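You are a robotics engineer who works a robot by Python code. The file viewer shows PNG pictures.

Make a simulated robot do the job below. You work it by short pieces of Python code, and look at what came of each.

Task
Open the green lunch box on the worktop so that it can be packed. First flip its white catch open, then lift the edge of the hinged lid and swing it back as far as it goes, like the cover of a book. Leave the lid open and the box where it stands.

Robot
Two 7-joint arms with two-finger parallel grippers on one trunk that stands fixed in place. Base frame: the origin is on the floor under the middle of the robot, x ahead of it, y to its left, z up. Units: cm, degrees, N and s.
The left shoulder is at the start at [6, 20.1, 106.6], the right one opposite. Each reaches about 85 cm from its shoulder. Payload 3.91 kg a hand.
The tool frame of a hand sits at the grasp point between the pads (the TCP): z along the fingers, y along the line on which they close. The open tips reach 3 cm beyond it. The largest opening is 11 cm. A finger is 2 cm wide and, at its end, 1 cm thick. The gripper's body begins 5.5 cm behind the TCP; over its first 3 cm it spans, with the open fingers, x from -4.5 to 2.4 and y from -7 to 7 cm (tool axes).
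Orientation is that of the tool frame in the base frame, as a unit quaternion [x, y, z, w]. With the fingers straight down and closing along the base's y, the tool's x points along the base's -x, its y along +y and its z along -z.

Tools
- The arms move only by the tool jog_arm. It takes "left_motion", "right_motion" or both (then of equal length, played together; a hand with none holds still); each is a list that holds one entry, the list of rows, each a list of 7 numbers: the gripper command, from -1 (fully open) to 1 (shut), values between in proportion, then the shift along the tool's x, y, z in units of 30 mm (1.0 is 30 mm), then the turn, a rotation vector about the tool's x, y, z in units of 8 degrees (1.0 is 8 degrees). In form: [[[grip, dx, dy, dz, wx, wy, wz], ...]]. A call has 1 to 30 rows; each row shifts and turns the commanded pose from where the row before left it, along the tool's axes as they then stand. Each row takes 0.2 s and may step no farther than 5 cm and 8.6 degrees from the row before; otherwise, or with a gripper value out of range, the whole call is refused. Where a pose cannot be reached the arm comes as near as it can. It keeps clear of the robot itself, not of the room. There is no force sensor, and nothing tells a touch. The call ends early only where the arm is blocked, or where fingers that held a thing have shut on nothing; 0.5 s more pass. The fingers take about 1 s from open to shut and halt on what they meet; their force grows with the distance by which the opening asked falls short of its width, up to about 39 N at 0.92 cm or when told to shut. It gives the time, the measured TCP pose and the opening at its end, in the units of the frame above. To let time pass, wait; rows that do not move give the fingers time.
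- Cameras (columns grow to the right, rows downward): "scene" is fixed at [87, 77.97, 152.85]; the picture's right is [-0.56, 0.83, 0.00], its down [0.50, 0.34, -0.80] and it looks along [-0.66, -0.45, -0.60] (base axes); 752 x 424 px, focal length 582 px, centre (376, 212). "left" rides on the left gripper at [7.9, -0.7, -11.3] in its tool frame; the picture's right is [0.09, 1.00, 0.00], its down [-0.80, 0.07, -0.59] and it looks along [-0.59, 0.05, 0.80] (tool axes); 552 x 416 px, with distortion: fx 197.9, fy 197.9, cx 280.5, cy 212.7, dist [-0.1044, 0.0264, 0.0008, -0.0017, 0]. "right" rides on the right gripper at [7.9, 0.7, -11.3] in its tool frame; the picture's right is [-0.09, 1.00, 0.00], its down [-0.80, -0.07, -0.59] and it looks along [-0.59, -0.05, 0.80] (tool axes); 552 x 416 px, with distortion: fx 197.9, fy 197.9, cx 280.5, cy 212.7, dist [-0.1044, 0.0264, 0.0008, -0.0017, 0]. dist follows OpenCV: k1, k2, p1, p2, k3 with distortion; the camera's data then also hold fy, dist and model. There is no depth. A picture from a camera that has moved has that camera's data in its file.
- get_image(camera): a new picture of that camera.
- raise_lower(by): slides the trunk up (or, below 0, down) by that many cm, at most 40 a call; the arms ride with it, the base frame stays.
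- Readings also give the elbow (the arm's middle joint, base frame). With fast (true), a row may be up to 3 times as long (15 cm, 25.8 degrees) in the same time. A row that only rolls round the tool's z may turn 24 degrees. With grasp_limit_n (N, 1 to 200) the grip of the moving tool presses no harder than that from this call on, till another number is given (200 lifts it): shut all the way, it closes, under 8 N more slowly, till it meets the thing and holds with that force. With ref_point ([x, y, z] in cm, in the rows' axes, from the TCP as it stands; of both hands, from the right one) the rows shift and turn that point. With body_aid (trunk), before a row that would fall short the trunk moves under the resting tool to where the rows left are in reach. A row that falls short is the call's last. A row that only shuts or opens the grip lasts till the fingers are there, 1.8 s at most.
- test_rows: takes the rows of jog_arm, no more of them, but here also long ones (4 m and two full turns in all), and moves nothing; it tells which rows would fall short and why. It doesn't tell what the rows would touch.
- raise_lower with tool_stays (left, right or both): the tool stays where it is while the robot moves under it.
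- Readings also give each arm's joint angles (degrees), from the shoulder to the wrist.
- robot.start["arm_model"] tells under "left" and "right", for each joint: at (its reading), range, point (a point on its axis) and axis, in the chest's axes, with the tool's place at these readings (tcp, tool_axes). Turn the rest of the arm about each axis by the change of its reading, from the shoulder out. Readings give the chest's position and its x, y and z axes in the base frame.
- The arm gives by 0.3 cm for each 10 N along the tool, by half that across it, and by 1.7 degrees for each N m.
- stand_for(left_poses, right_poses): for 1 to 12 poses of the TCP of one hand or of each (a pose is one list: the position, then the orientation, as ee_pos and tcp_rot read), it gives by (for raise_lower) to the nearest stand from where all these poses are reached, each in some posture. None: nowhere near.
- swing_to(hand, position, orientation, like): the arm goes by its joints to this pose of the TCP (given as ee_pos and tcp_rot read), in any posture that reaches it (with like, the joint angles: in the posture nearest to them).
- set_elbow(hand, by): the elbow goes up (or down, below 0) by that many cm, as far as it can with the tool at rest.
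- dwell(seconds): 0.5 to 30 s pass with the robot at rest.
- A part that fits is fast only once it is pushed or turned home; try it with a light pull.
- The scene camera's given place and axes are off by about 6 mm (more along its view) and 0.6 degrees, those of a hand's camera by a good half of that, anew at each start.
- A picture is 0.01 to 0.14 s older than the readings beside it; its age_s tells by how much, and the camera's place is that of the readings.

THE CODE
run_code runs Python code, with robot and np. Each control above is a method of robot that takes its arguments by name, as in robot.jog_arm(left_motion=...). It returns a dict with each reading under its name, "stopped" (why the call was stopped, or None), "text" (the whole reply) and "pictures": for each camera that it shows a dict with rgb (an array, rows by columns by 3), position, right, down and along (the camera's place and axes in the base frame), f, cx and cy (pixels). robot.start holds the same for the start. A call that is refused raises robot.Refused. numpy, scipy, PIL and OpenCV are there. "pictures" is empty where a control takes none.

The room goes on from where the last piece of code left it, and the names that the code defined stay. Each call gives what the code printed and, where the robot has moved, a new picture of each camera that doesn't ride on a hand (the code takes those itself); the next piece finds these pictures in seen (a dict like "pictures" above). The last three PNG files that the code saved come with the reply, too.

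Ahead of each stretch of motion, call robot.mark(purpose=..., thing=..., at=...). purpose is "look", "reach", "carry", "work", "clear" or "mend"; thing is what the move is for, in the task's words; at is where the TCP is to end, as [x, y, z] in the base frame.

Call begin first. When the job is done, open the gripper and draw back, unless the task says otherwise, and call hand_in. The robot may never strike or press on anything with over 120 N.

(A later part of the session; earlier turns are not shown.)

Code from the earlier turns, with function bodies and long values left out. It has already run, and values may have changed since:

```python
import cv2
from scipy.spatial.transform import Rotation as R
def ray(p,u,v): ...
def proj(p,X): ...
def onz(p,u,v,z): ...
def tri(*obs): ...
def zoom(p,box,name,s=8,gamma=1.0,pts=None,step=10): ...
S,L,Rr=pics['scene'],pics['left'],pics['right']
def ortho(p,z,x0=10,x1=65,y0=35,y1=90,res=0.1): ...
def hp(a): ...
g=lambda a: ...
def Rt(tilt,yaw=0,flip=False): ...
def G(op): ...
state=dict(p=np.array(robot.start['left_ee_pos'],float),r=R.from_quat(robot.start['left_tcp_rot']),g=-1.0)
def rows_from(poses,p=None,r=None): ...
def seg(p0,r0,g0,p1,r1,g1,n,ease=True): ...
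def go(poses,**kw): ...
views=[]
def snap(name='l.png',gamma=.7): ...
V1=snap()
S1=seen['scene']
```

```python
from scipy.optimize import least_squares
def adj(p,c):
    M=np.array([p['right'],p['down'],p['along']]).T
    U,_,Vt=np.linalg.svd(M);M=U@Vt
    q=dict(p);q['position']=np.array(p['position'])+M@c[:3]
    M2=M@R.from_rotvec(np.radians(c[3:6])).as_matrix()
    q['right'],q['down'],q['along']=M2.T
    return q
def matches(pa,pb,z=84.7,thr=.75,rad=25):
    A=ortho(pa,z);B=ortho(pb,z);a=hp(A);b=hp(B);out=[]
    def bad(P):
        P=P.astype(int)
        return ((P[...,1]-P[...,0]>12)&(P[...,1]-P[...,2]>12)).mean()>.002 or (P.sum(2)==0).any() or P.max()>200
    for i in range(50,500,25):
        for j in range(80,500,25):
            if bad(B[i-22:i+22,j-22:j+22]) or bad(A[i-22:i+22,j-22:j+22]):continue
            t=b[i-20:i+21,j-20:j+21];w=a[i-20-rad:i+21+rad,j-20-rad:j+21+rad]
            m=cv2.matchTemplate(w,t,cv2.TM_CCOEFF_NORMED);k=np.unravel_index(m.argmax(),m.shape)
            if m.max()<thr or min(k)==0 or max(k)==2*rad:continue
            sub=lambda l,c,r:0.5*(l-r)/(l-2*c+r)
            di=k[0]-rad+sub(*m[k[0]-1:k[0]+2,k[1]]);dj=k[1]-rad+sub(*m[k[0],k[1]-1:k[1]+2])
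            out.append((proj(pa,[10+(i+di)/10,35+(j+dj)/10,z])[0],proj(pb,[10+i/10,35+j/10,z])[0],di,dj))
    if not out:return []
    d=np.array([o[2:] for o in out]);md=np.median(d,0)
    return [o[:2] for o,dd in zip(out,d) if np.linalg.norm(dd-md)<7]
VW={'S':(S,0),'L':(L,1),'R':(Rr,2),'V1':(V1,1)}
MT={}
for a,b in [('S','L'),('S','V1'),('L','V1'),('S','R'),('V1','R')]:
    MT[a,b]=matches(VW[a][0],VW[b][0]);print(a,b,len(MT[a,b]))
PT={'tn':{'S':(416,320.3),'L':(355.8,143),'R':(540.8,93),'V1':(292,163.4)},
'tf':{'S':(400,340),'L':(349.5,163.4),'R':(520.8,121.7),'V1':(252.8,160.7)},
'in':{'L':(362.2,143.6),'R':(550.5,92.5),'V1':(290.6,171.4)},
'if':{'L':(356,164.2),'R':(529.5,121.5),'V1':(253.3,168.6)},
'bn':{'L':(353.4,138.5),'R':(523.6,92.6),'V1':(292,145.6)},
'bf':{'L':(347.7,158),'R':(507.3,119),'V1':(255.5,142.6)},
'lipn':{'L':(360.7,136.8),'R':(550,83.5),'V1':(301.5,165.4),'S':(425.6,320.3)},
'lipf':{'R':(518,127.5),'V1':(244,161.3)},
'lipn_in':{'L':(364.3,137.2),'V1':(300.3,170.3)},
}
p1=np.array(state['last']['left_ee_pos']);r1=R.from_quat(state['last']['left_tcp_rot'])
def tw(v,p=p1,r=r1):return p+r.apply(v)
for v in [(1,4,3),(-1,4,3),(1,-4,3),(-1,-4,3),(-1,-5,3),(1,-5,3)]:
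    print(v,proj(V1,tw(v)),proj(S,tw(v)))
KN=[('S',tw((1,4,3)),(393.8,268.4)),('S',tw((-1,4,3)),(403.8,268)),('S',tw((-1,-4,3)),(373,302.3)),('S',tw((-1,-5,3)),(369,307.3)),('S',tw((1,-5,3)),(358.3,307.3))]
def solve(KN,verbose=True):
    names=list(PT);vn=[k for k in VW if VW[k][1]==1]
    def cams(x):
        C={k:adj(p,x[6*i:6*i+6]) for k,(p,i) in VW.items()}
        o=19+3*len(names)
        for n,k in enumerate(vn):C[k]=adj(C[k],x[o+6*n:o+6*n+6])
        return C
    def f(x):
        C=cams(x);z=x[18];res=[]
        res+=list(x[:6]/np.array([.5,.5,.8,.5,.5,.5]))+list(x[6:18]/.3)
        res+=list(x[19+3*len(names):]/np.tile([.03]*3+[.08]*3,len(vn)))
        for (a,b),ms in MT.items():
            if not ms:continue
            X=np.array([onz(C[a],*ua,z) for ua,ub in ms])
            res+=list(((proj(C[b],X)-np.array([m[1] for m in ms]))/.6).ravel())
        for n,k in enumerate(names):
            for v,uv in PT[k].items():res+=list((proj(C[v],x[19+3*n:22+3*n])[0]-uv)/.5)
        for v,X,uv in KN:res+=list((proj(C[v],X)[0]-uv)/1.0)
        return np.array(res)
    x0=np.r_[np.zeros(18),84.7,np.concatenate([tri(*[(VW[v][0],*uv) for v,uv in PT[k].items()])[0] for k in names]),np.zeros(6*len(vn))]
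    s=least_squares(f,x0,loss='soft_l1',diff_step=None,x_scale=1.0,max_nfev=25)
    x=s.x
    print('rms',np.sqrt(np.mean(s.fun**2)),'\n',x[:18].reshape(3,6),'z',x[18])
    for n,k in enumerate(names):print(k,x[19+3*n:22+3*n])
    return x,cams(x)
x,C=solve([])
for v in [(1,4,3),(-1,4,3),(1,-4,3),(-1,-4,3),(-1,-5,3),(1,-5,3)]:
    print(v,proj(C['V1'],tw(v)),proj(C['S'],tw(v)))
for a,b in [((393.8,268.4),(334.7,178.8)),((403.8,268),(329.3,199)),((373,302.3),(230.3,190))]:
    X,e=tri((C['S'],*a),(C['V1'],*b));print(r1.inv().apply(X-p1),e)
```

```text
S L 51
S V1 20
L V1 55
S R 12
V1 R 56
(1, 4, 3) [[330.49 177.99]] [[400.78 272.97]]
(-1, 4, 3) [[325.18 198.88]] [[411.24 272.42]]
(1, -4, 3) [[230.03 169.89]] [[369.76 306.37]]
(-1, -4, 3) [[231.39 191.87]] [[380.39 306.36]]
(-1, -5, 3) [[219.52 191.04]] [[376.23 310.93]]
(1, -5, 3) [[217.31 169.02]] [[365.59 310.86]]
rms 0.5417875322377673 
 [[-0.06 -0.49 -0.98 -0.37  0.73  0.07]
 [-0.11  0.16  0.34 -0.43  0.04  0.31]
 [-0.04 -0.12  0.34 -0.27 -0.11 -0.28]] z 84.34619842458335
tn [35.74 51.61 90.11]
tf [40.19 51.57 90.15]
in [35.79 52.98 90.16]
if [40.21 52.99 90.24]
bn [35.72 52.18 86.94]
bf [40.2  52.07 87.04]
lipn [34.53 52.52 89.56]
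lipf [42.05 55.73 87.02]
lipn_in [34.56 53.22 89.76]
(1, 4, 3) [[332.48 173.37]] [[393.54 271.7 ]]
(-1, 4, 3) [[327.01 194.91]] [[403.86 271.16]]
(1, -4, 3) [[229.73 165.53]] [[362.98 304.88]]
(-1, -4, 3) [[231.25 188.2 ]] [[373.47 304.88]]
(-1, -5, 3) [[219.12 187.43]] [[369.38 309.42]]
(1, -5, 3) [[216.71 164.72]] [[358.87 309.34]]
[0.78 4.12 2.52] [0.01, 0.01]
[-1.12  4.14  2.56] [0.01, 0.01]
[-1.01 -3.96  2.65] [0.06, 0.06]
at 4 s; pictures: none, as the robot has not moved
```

```python
TIP=2.75
def tcp_for(pt,T,loc):return np.array(pt,float)-Rt(T).apply(loc)
pg=tcp_for([37.97,52.35,89.1],5,[-1,0,TIP])
pre=pg+[0,-1.5,0.7]
print(pg,pre)
robot.mark(purpose='reach',thing='white catch of the lunch box',at=pg.tolist())
r=go(seg(state['p'],state['r'],state['g'],pre,Rt(5),G(6.2),8))
V2=snap();p2=np.array(r['left_ee_pos']);r2=R.from_quat(r['left_tcp_rot'])
zoom(V2,(215,135,345,225),'a.png',s=9,gamma=.6)
S2=robot.get_image(camera='scene')['pictures']['scene']
zoom(S2,(320,200,460,370),'b.png',s=6,gamma=.6)
```

```text
[37.97 51.11 91.75] [37.97 49.61 92.45]
stopped None pos [37.95 49.54 92.55] err [-0.02 -0.07  0.1 ] rot err [-0.22 -0.08  0.08] open 6.28 joints [37.6, 21.9, 1.2, 98.3, -27.7, 47.7, 70.2] elbow [15.76, 38.21, 133.44] t 6.1
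at 6 s; pictures: scene, l.png, a.png, b.png
```

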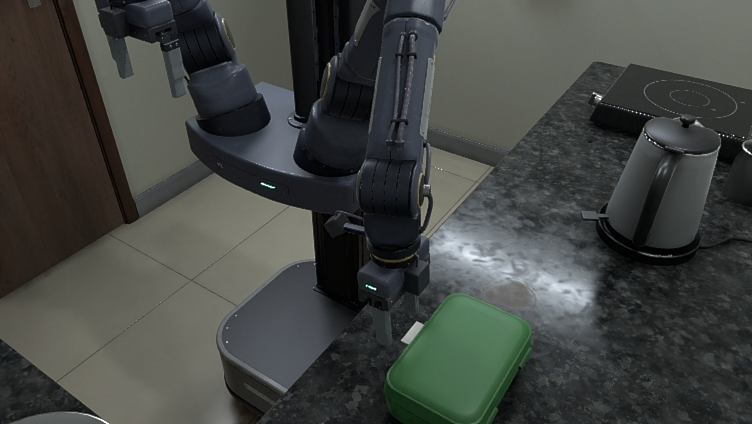

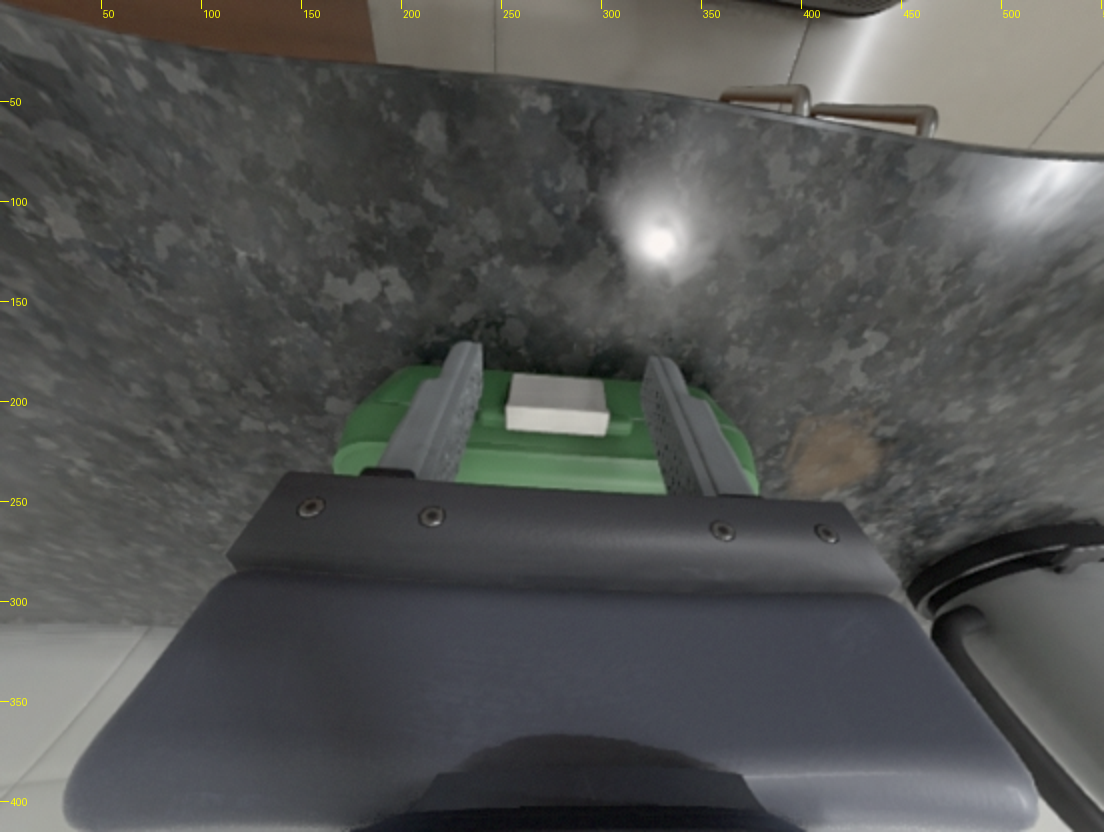

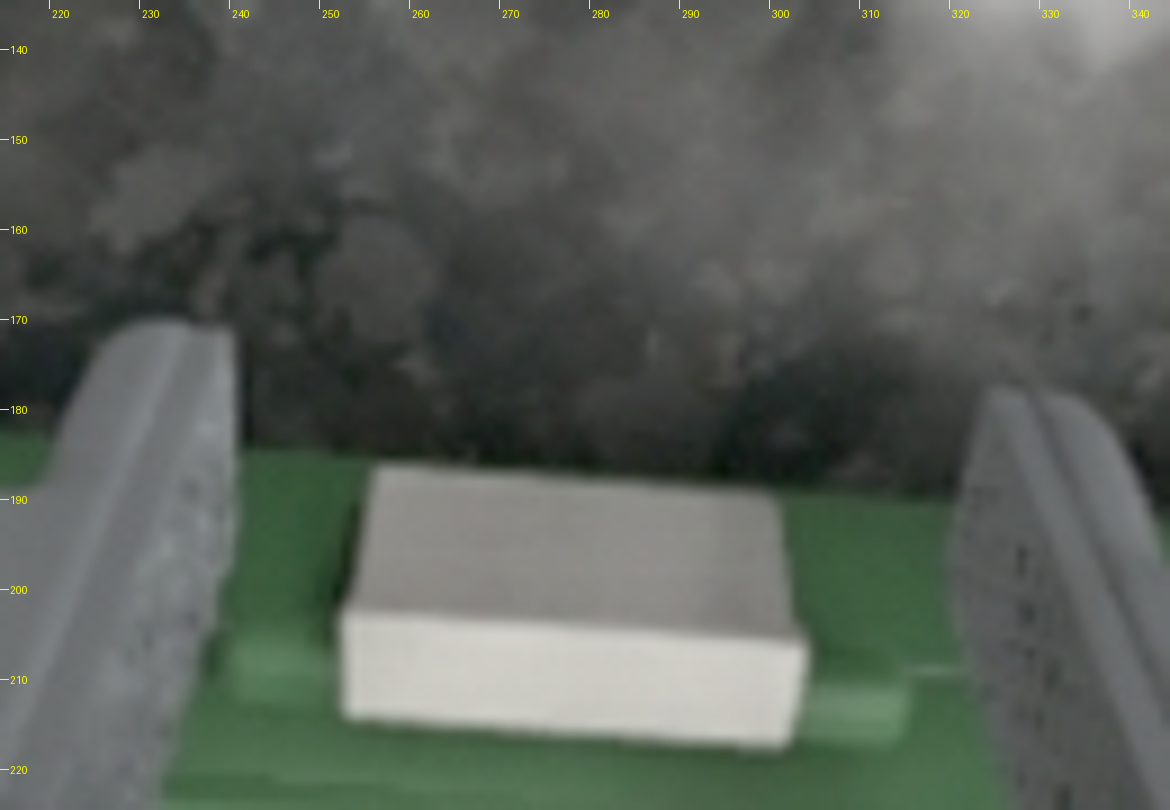

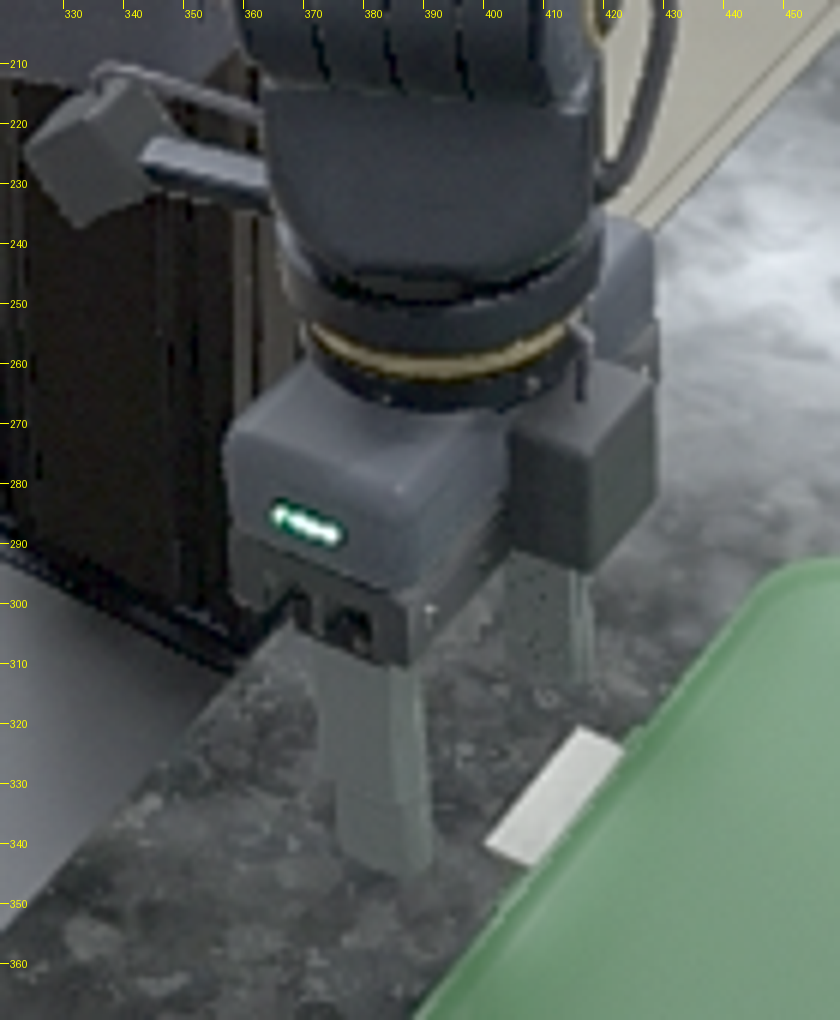

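```python
VW['V2']=(V2,1)
for a,b in [('S','V2'),('L','V2'),('V1','V2')]:
    MT[a,b]=matches(VW[a][0],VW[b][0]);print(a,b,len(MT[a,b]))
for k,uv in {'tn':(304.3,205.6),'tf':(252.3,202),'in':(302.4,217.7),'if':(252.5,214.3),'bn':(300.8,189),'bf':(256,185.9),'lipn':(316,211.5),'lipn_in':(314.6,217.3)}.items():PT[k]['V2']=uv
PT['lipf']={'R':(518,127.5),'V1':(244,161.3),'V2':(239.5,206.3)}
def solve2(FP):
    names=list(PT);vn=[k for k in VW if VW[k][1]==1]
    o=21+3*len(names)
    def cams(x):
        C={k:adj(p,x[6*i:6*i+6]) for k,(p,i) in VW.items()}
        C0=dict(C)
        for n,k in enumerate(vn):C[k]=adj(C[k],x[o+6*n:o+6*n+6])
        return C,C0
    def f(x):
        C,C0=cams(x);z=x[18];res=[(x[19]-2.9)/.2,(x[20]-1)/.05]
        res+=list(x[:6]/np.array([.5,.5,.8,.5,.5,.5]))+list(x[6:18]/.3)
        res+=list(x[o:]/np.tile([.04]*3+[.1]*3,len(vn)))
        for (a,b),ms in MT.items():
            if not ms:continue
            X=np.array([onz(C[a],*ua,z) for ua,ub in ms])
            res+=list(((proj(C[b],X)-np.array([m[1] for m in ms]))/.8).ravel())
        for n,k in enumerate(names):
            for v,uv in PT[k].items():res+=list((proj(C[v],x[21+3*n:24+3*n])[0]-uv)/.5)
        for v,(p,r),(sx,y),uv in FP:res+=list((proj(C0[v],p+r.apply([sx*x[20],y,x[19]]))[0]-uv)/.8)
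        return np.array(res)
    x0=np.r_[np.zeros(18),84.5,2.9,1,np.concatenate([tri(*[(VW[v][0],*uv) for v,uv in PT[k].items()])[0] for k in names]),np.zeros(6*len(vn))]
    s=least_squares(f,x0,loss='soft_l1',max_nfev=20);x=s.x
    print('rms',np.sqrt(np.mean(s.fun**2)),'\n',x[:18].reshape(3,6),'z,tip,hw',x[18:21],'\nfp res',s.fun[-2*len(FP):])
    for n,k in enumerate(names):print(k,x[21+3*n:24+3*n])
    print(x[o:].reshape(-1,6))
    return x,cams(x)[0]
FP=[('S',(p1,r1),(1,4),(393.8,268.4)),('S',(p1,r1),(-1,4),(403.8,268)),('S',(p1,r1),(-1,-4),(373,302.3)),
('V1',(p1,r1),(1,4),(334.7,178.8)),('V1',(p1,r1),(-1,4),(329.3,199)),('V1',(p1,r1),(-1,-4),(230.3,191)),('V1',(p1,r1),(1,-4),(229,170.5)),
('V2',(p2,r2),(1,3.14),(324,178)),('V2',(p2,r2),(1,-3.14),(240.5,171.2)),('V2',(p2,r2),(-1,3.14),(319.5,199)),('V2',(p2,r2),(-1,-3.14),(241,192))]
x,C=solve2(FP)
```

```text
S V2 16
L V2 52
V1 V2 71
rms 0.4682678496601216 
 [[-0.09 -0.12 -0.92 -0.31  0.75  0.09]
 [-0.07 -0.13  0.48 -0.47 -0.02  0.31]
 [-0.07 -0.19  0.46 -0.24 -0.19 -0.3 ]] z,tip,hw [84.01  2.77  0.94] 
fp res [-0.73  0.26 -1.08  0.05 -0.66 -0.91 -1.77 -0.16 -1.68  0.06 -0.3   1.62
 -0.66  0.42  0.15 -1.19  1.68 -0.53 -0.18 -1.76  1.88  0.26]
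tn [35.8  51.67 89.79]
tf [40.23 51.63 89.84]
in [35.8  53.01 89.87]
if [40.23 52.99 89.93]
bn [35.77 52.23 86.59]
bf [40.24 52.14 86.69]
lipn [34.55 52.58 89.26]
lipf [41.51 52.97 88.95]
lipn_in [34.57 53.26 89.45]
[[ 0.    0.02  0.02 -0.12 -0.    0.05]
 [-0.02  0.01 -0.04 -0.01 -0.    0.01]
 [ 0.06 -0.01  0.    0.03  0.04  0.  ]]
at 6 s; pictures: none, as the robot has not moved
```

```python
cal=x[:18].copy()
pg=tcp_for([38.02,52.45,88.85],5,[-1,0,TIP])
robot.mark(purpose='reach',thing='white catch of the lunch box',at=pg.tolist())
r=go(seg(state['p'],state['r'],state['g'],pg,Rt(5),G(5.6),4)+[(pg,Rt(5),1.0)],grasp_limit_n=18)
V3=snap()
zoom(V3,(215,135,345,225),'a.png',s=9,gamma=.6)
S3=robot.get_image(camera='scene')['pictures']['scene']
zoom(S3,(340,260,550,424),'b.png',s=5,gamma=.6)
```

```text
stopped None pos [37.74 51.16 91.63] err [-0.28 -0.05  0.13] rot err [ 0.03 -0.17  0.15] open 4.39 joints [39.4, 23.9, 0.7, 96.3, -27.2, 46.6, 67.9] elbow [16.66, 38.99, 132.55] t 8.6
at 9 s; pictures: scene, l.png, a.png, b.png
```

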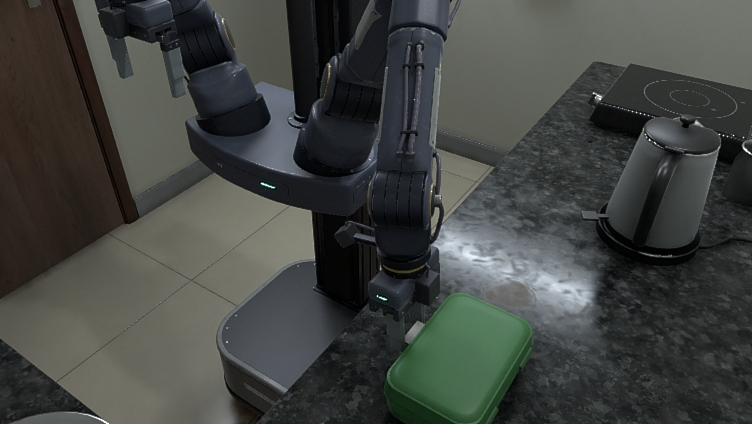

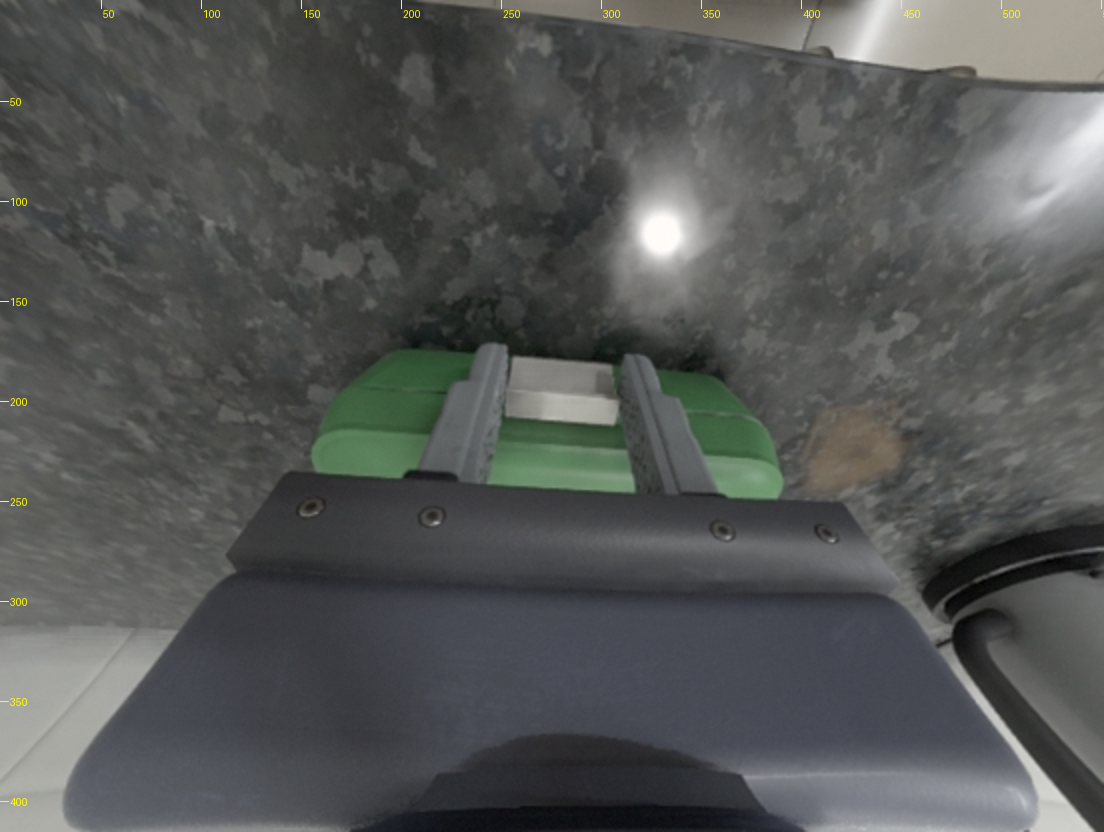

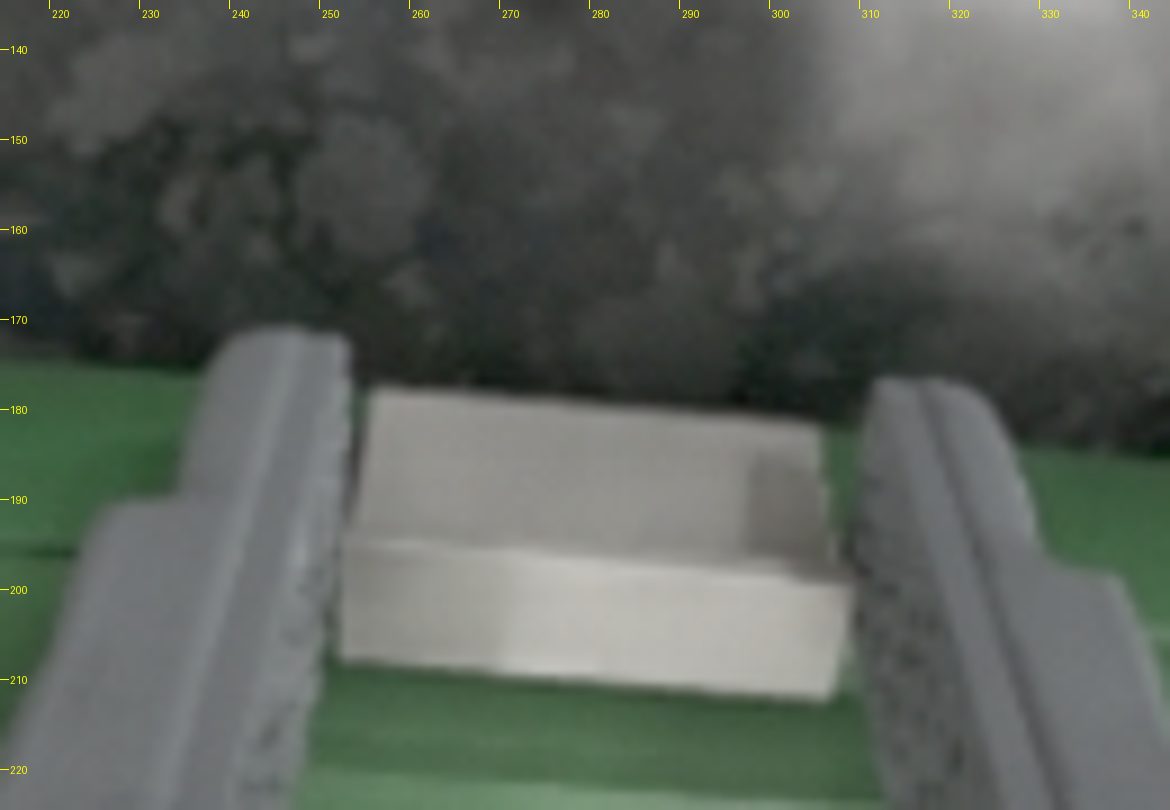

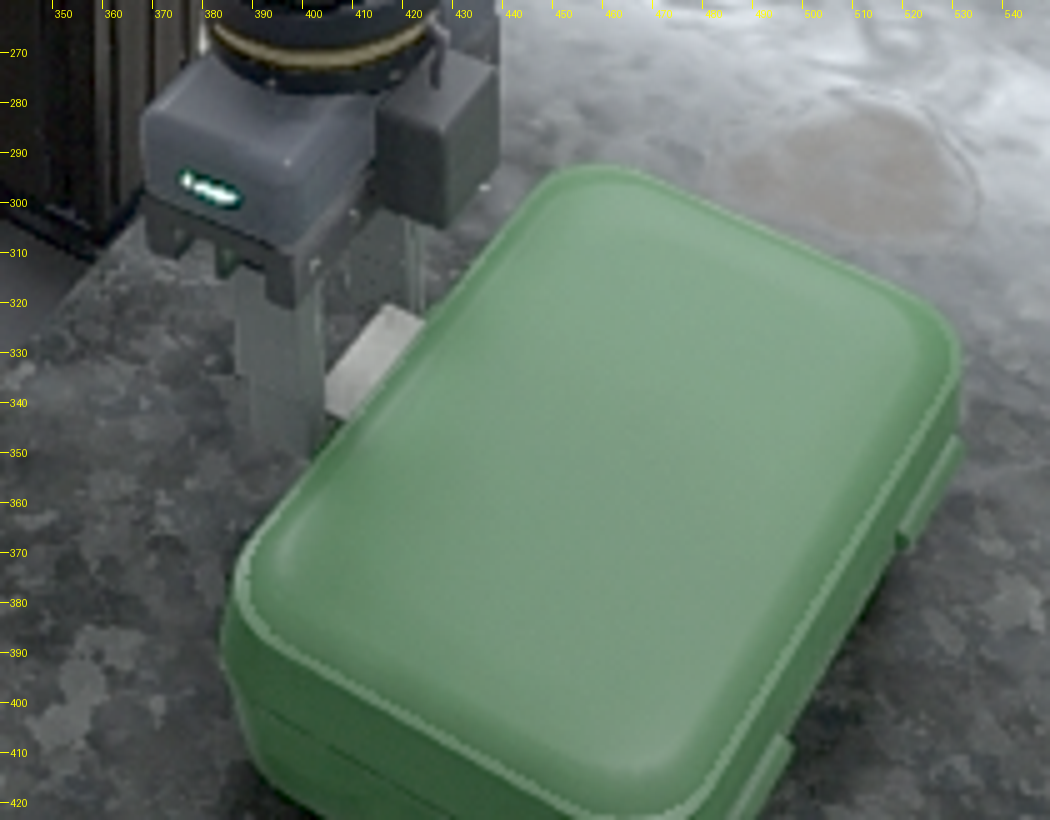

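```python
Hc=np.array([38.02,52.35,86.8])
def catch_pose(phi):
    return Hc+R.from_euler('x',phi,degrees=True).apply(pg-Hc),Rt(5+phi),1.0
print(catch_pose(25)[0],catch_pose(75)[0],(R.from_euler('x',25,degrees=True)*Rt(5)*Rt(30).inv()).magnitude())
robot.mark(purpose='work',thing='white catch of the lunch box',at=catch_pose(25)[0].tolist())
r=go([catch_pose(a) for a in [3,8,14,20,25]])
def look(sb=(340,260,550,424),s=5,lb=(215,135,345,235)):
    V=snap()
    zoom(V,lb,'a.png',s=8,gamma=.6)
    Sx=robot.get_image(camera='scene')['pictures']['scene']
    zoom(Sx,sb,'b.png',s=s,gamma=.6)
    return V,Sx
V4,S4=look()
```

```text
[38.02 49.33 90.58] [38.02 47.51 86.92] 1.1102230246251563e-16
stopped None pos [37.74 49.27 90.66] err [-0.28 -0.06  0.08] rot err [-0.18 -0.33 -0.01] open 4.39 joints [14.4, 25.6, -17.3, 111.1, -68.2, 37.9, 115.7] elbow [19.94, 33.84, 133.92] t 10.0
at 10 s; pictures: scene, l.png, a.png, b.png
```

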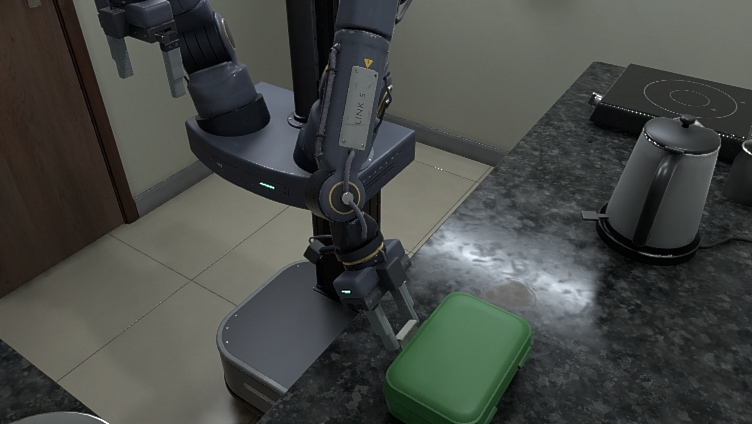

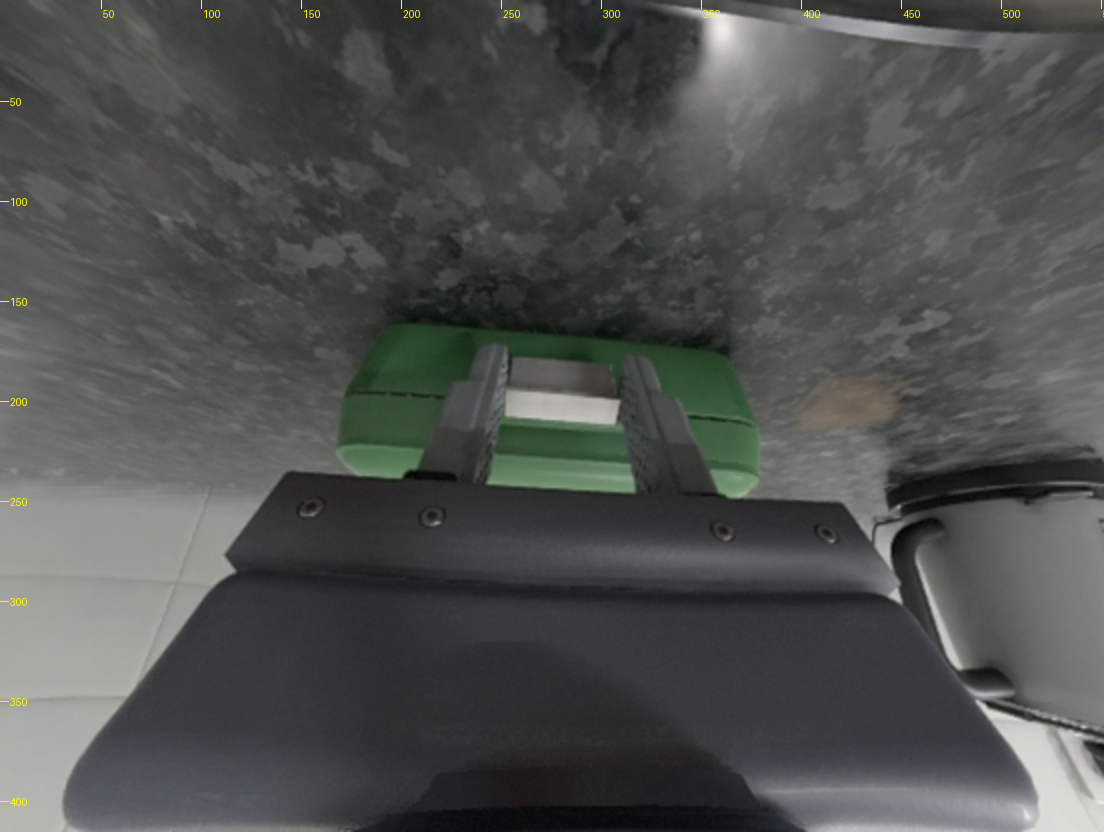

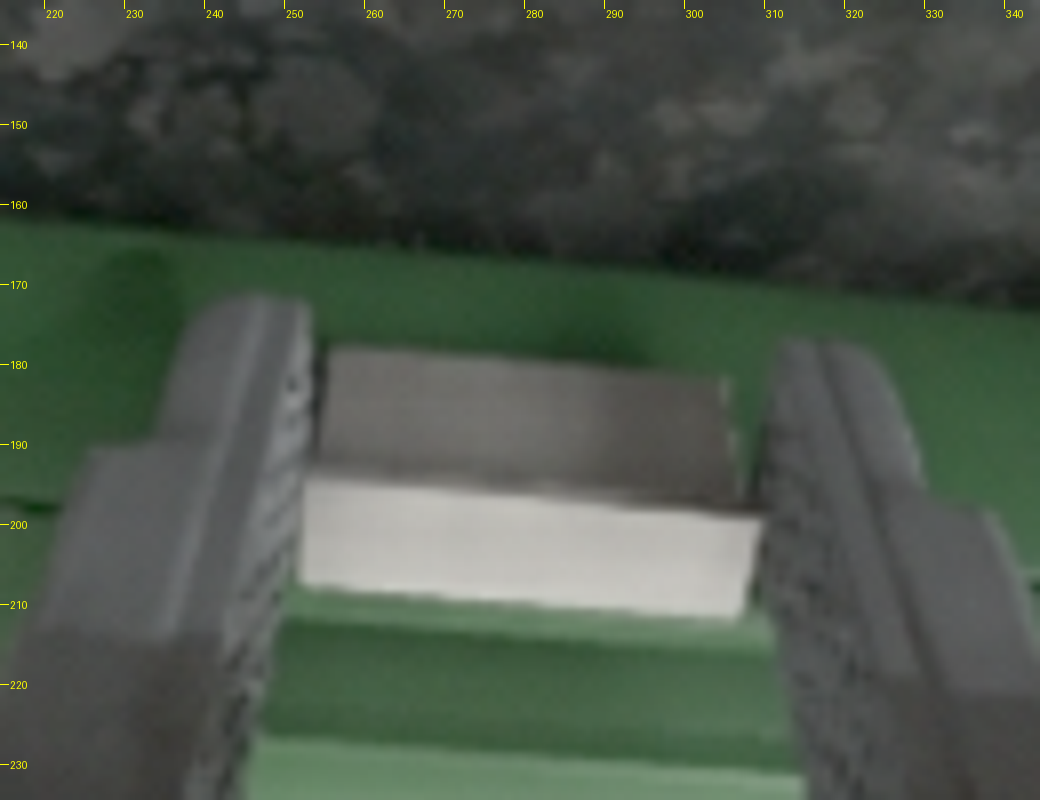

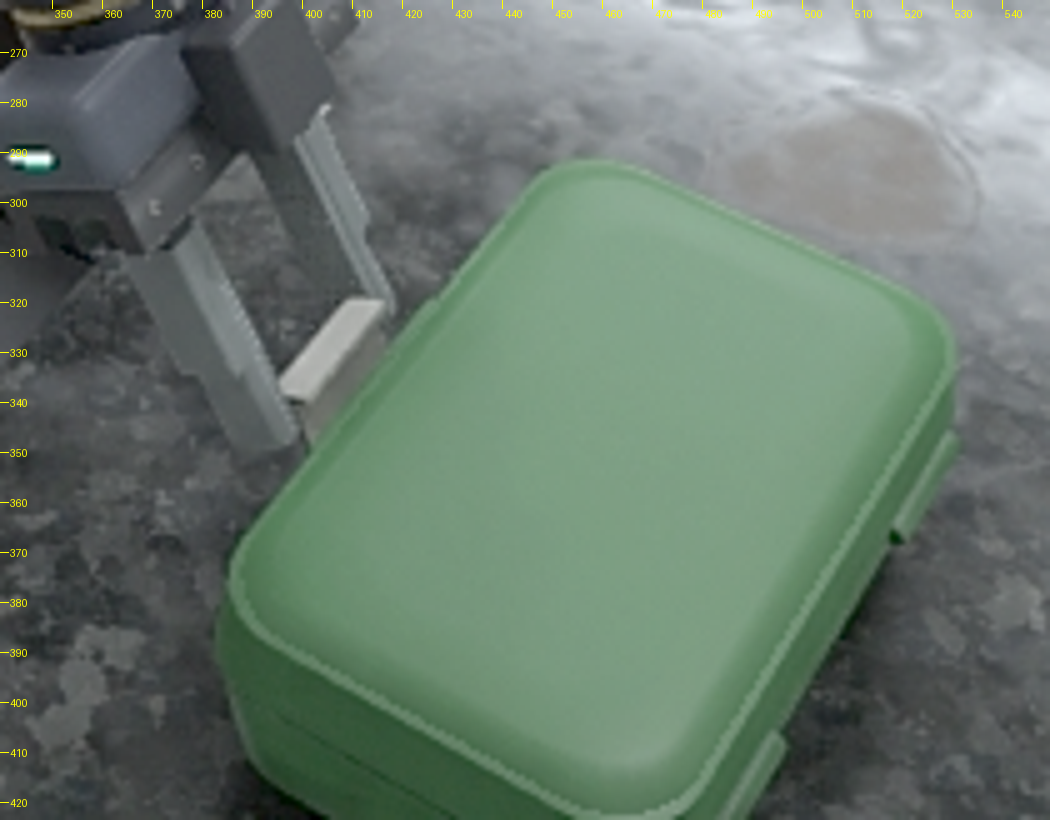

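```python
p25=state['p'].copy();Hc2=np.array([38.02,52.25,87.0])
def catch_pose2(phi):
    return Hc2+R.from_euler('x',phi-25,degrees=True).apply(p25-Hc2),Rt(5+phi),1.0
ps=[catch_pose2(a) for a in [29,35,42,49,56,63,70,75]]
t=robot.test_rows(left_motion=[rows_from(ps)])['text'];print(t)
if 'would fall short' not in t:
    robot.mark(purpose='work',thing='white catch of the lunch box',at=ps[-1][0].tolist())
    r=go(ps)
    V5,S5=look()
```

```text
every row is in reach
stopped None pos [37.93 47.52 87.21] err [-0.09 -0.11  0.14] rot err [-0.1  -0.35 -0.08] open 4.39 joints [14.7, 57.4, -7.4, 112.6, -108.9, 90.9, 172.7] elbow [33.63, 33.27, 121.53] t 12.1
at 12 s; pictures: scene, l.png, a.png, b.png
```

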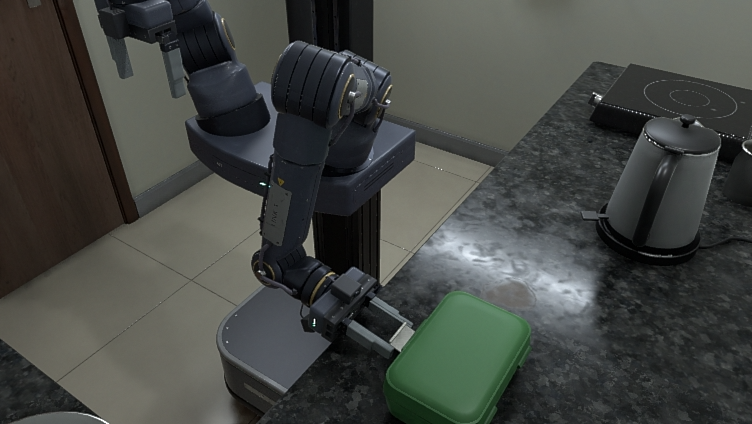

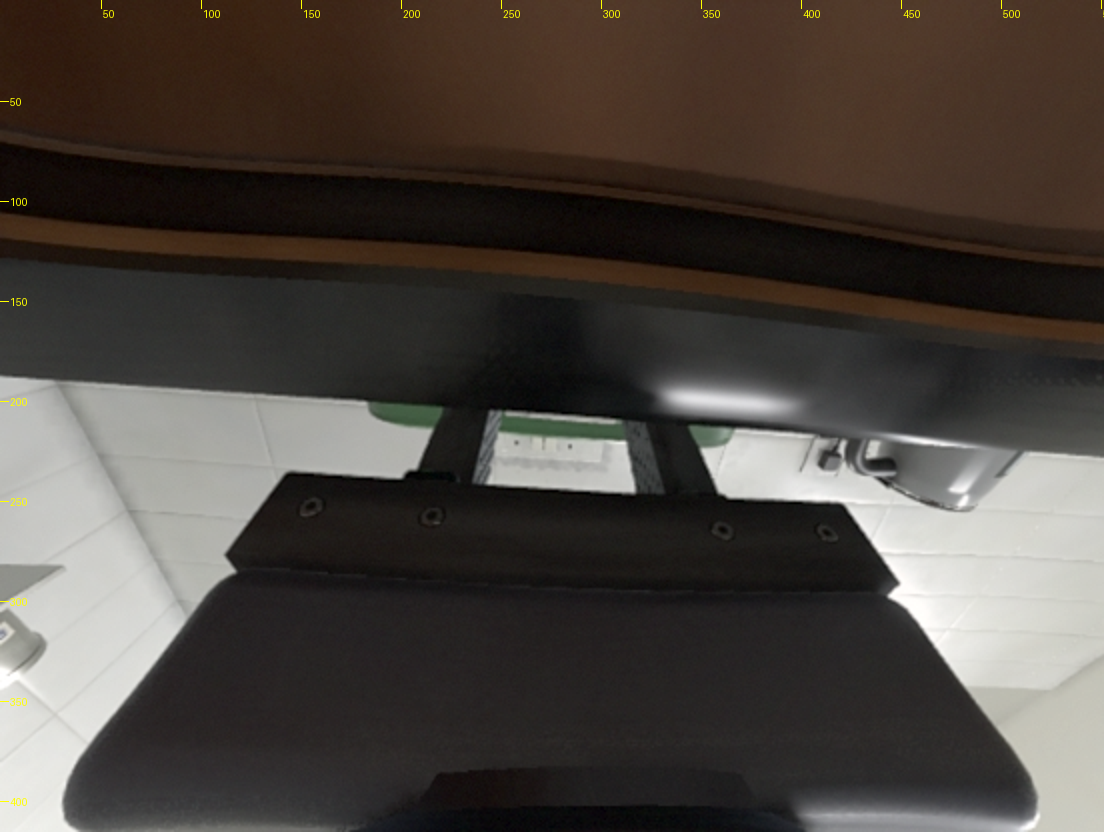

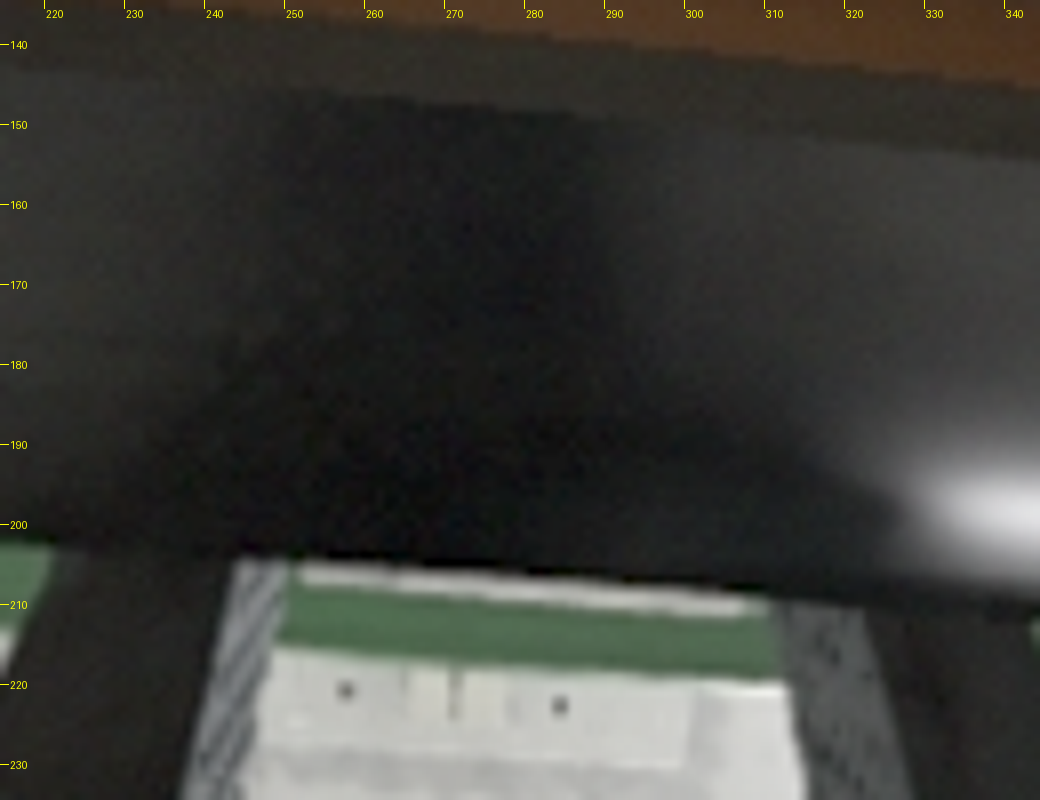

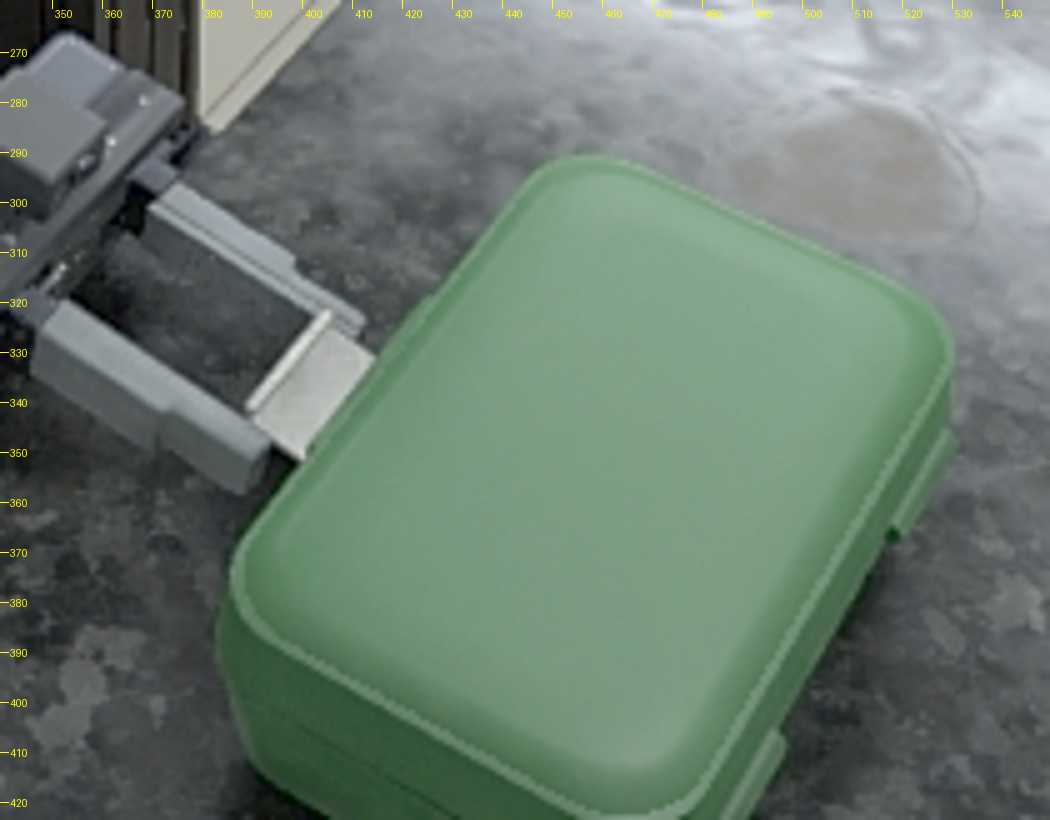

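```python
cL=lambda p:adj(p,cal[6:12]);cS=lambda p:adj(p,cal[:6])
print('edge',onz(C['V2'],250,38.5,84.0),onz(C['V2'],450,70,84.0),onz(C['V1'],380,40,84.0),onz(C['S'],382,286,84.0),onz(C['S'],260,420,84.0))
print('cam now',cL(V5)['position'])
for z in [88.5,89,89.5]:
    print(z,'hinge',onz(C['S'],519,367.5,z),onz(C['S'],530,348,z),onz(C['S'],496,408,z))
def ony(p,u,v,y):
    o,d=ray(p,u,v); return o+d*(y-o[1])/d[1]
def onx(p,u,v,x):
    o,d=ray(p,u,v); return o+d*(x-o[0])/d[0]
print('seam',ony(C['V1'],240,158.2,53.26),ony(C['V1'],308,163.7,53.26),ony(cL(V3),218,195.7,53.26))
print('lid top edge',ony(C['V1'],270,177.8,53.26))
print('cam housing',[r2.inv().apply(onx(C['S'],u,v,38.65+dx)-p2) for (u,v,dx) in [(332.5,237.5,1.4),(324,225,1.4),(345,232,0)]])
Hl=np.array([38.0,66.6,88.8]);P0=np.array([38.0,52.65,89.05])
for T0 in [80,84,88]:
    loc=[0.65,0,TIP-.25]
    ps=[(tcp_for(P0+[0,-1.2,0],T0,loc),Rt(T0),-.5)]
    for th in np.linspace(0,190,20):
        T=T0-(T0-12)*min(th,120)/120
        ps.append((tcp_for(Hl+R.from_euler('x',-th,degrees=True).apply(P0-Hl),T,loc),Rt(T),1))
    print(T0,robot.test_rows(left_motion=[rows_from(ps)])['text'])
```

```text
edge [41.09 40.71 84.  ] [24.78 40.88 84.  ] [29.69 41.08 84.  ] [27.55 40.53 84.  ] [58.01 40.75 84.  ]
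cam now [38.7  35.67 81.54]
88.5 hinge [34.3  67.15 88.5 ] [30.25 67.14 88.5 ] [41.93 67.14 88.5 ]
89 hinge [34.71 67.23 89.  ] [30.7  67.23 89.  ] [42.28 67.23 89.  ]
89.5 hinge [35.12 67.32 89.5 ] [31.14 67.31 89.5 ] [42.64 67.31 89.5 ]
seam [42.04 53.26 88.33] [33.62 53.26 88.37] [43.22 53.26 88.2 ]
lid top edge [38.2  53.26 90.86]
cam housing [array([  8.26,  -2.1 , -11.37]), array([  9.48,  -2.1 , -13.03]), array([  7.14,  -0.71, -11.78])]
80 every row is in reach
84 every row is in reach
88 every row is in reach
at 12 s; pictures: scene
```

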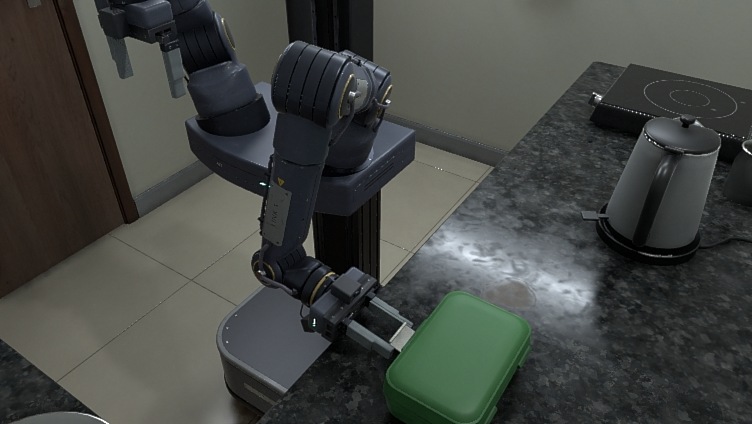

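```python
pre=tcp_for([37.95,51.4,88.35],80,[1,0,TIP])
robot.mark(purpose='reach',thing='front edge of the lid',at=pre.tolist())
r=go([(state['p'],state['r'],G(6.5))]+[(p,q,G(8.4)) for p,q,_ in seg(state['p'],state['r'],0,pre,Rt(80),0,5)])
V6,S6=look(lb=(205,140,355,235));p6=np.array(r['left_ee_pos']);r6=R.from_quat(r['left_tcp_rot'])
```

```text
stopped None pos [37.85 48.71 90.03] err [-0.1  -0.16  0.22] rot err [-0.26 -0.29 -0.03] open 8.35 joints [14.3, 52.0, -8.1, 114.5, -109.5, 89.3, 169.4] elbow [31.82, 33.44, 123.7] t 14.1
at 14 s; pictures: scene, l.png, a.png, b.png
```

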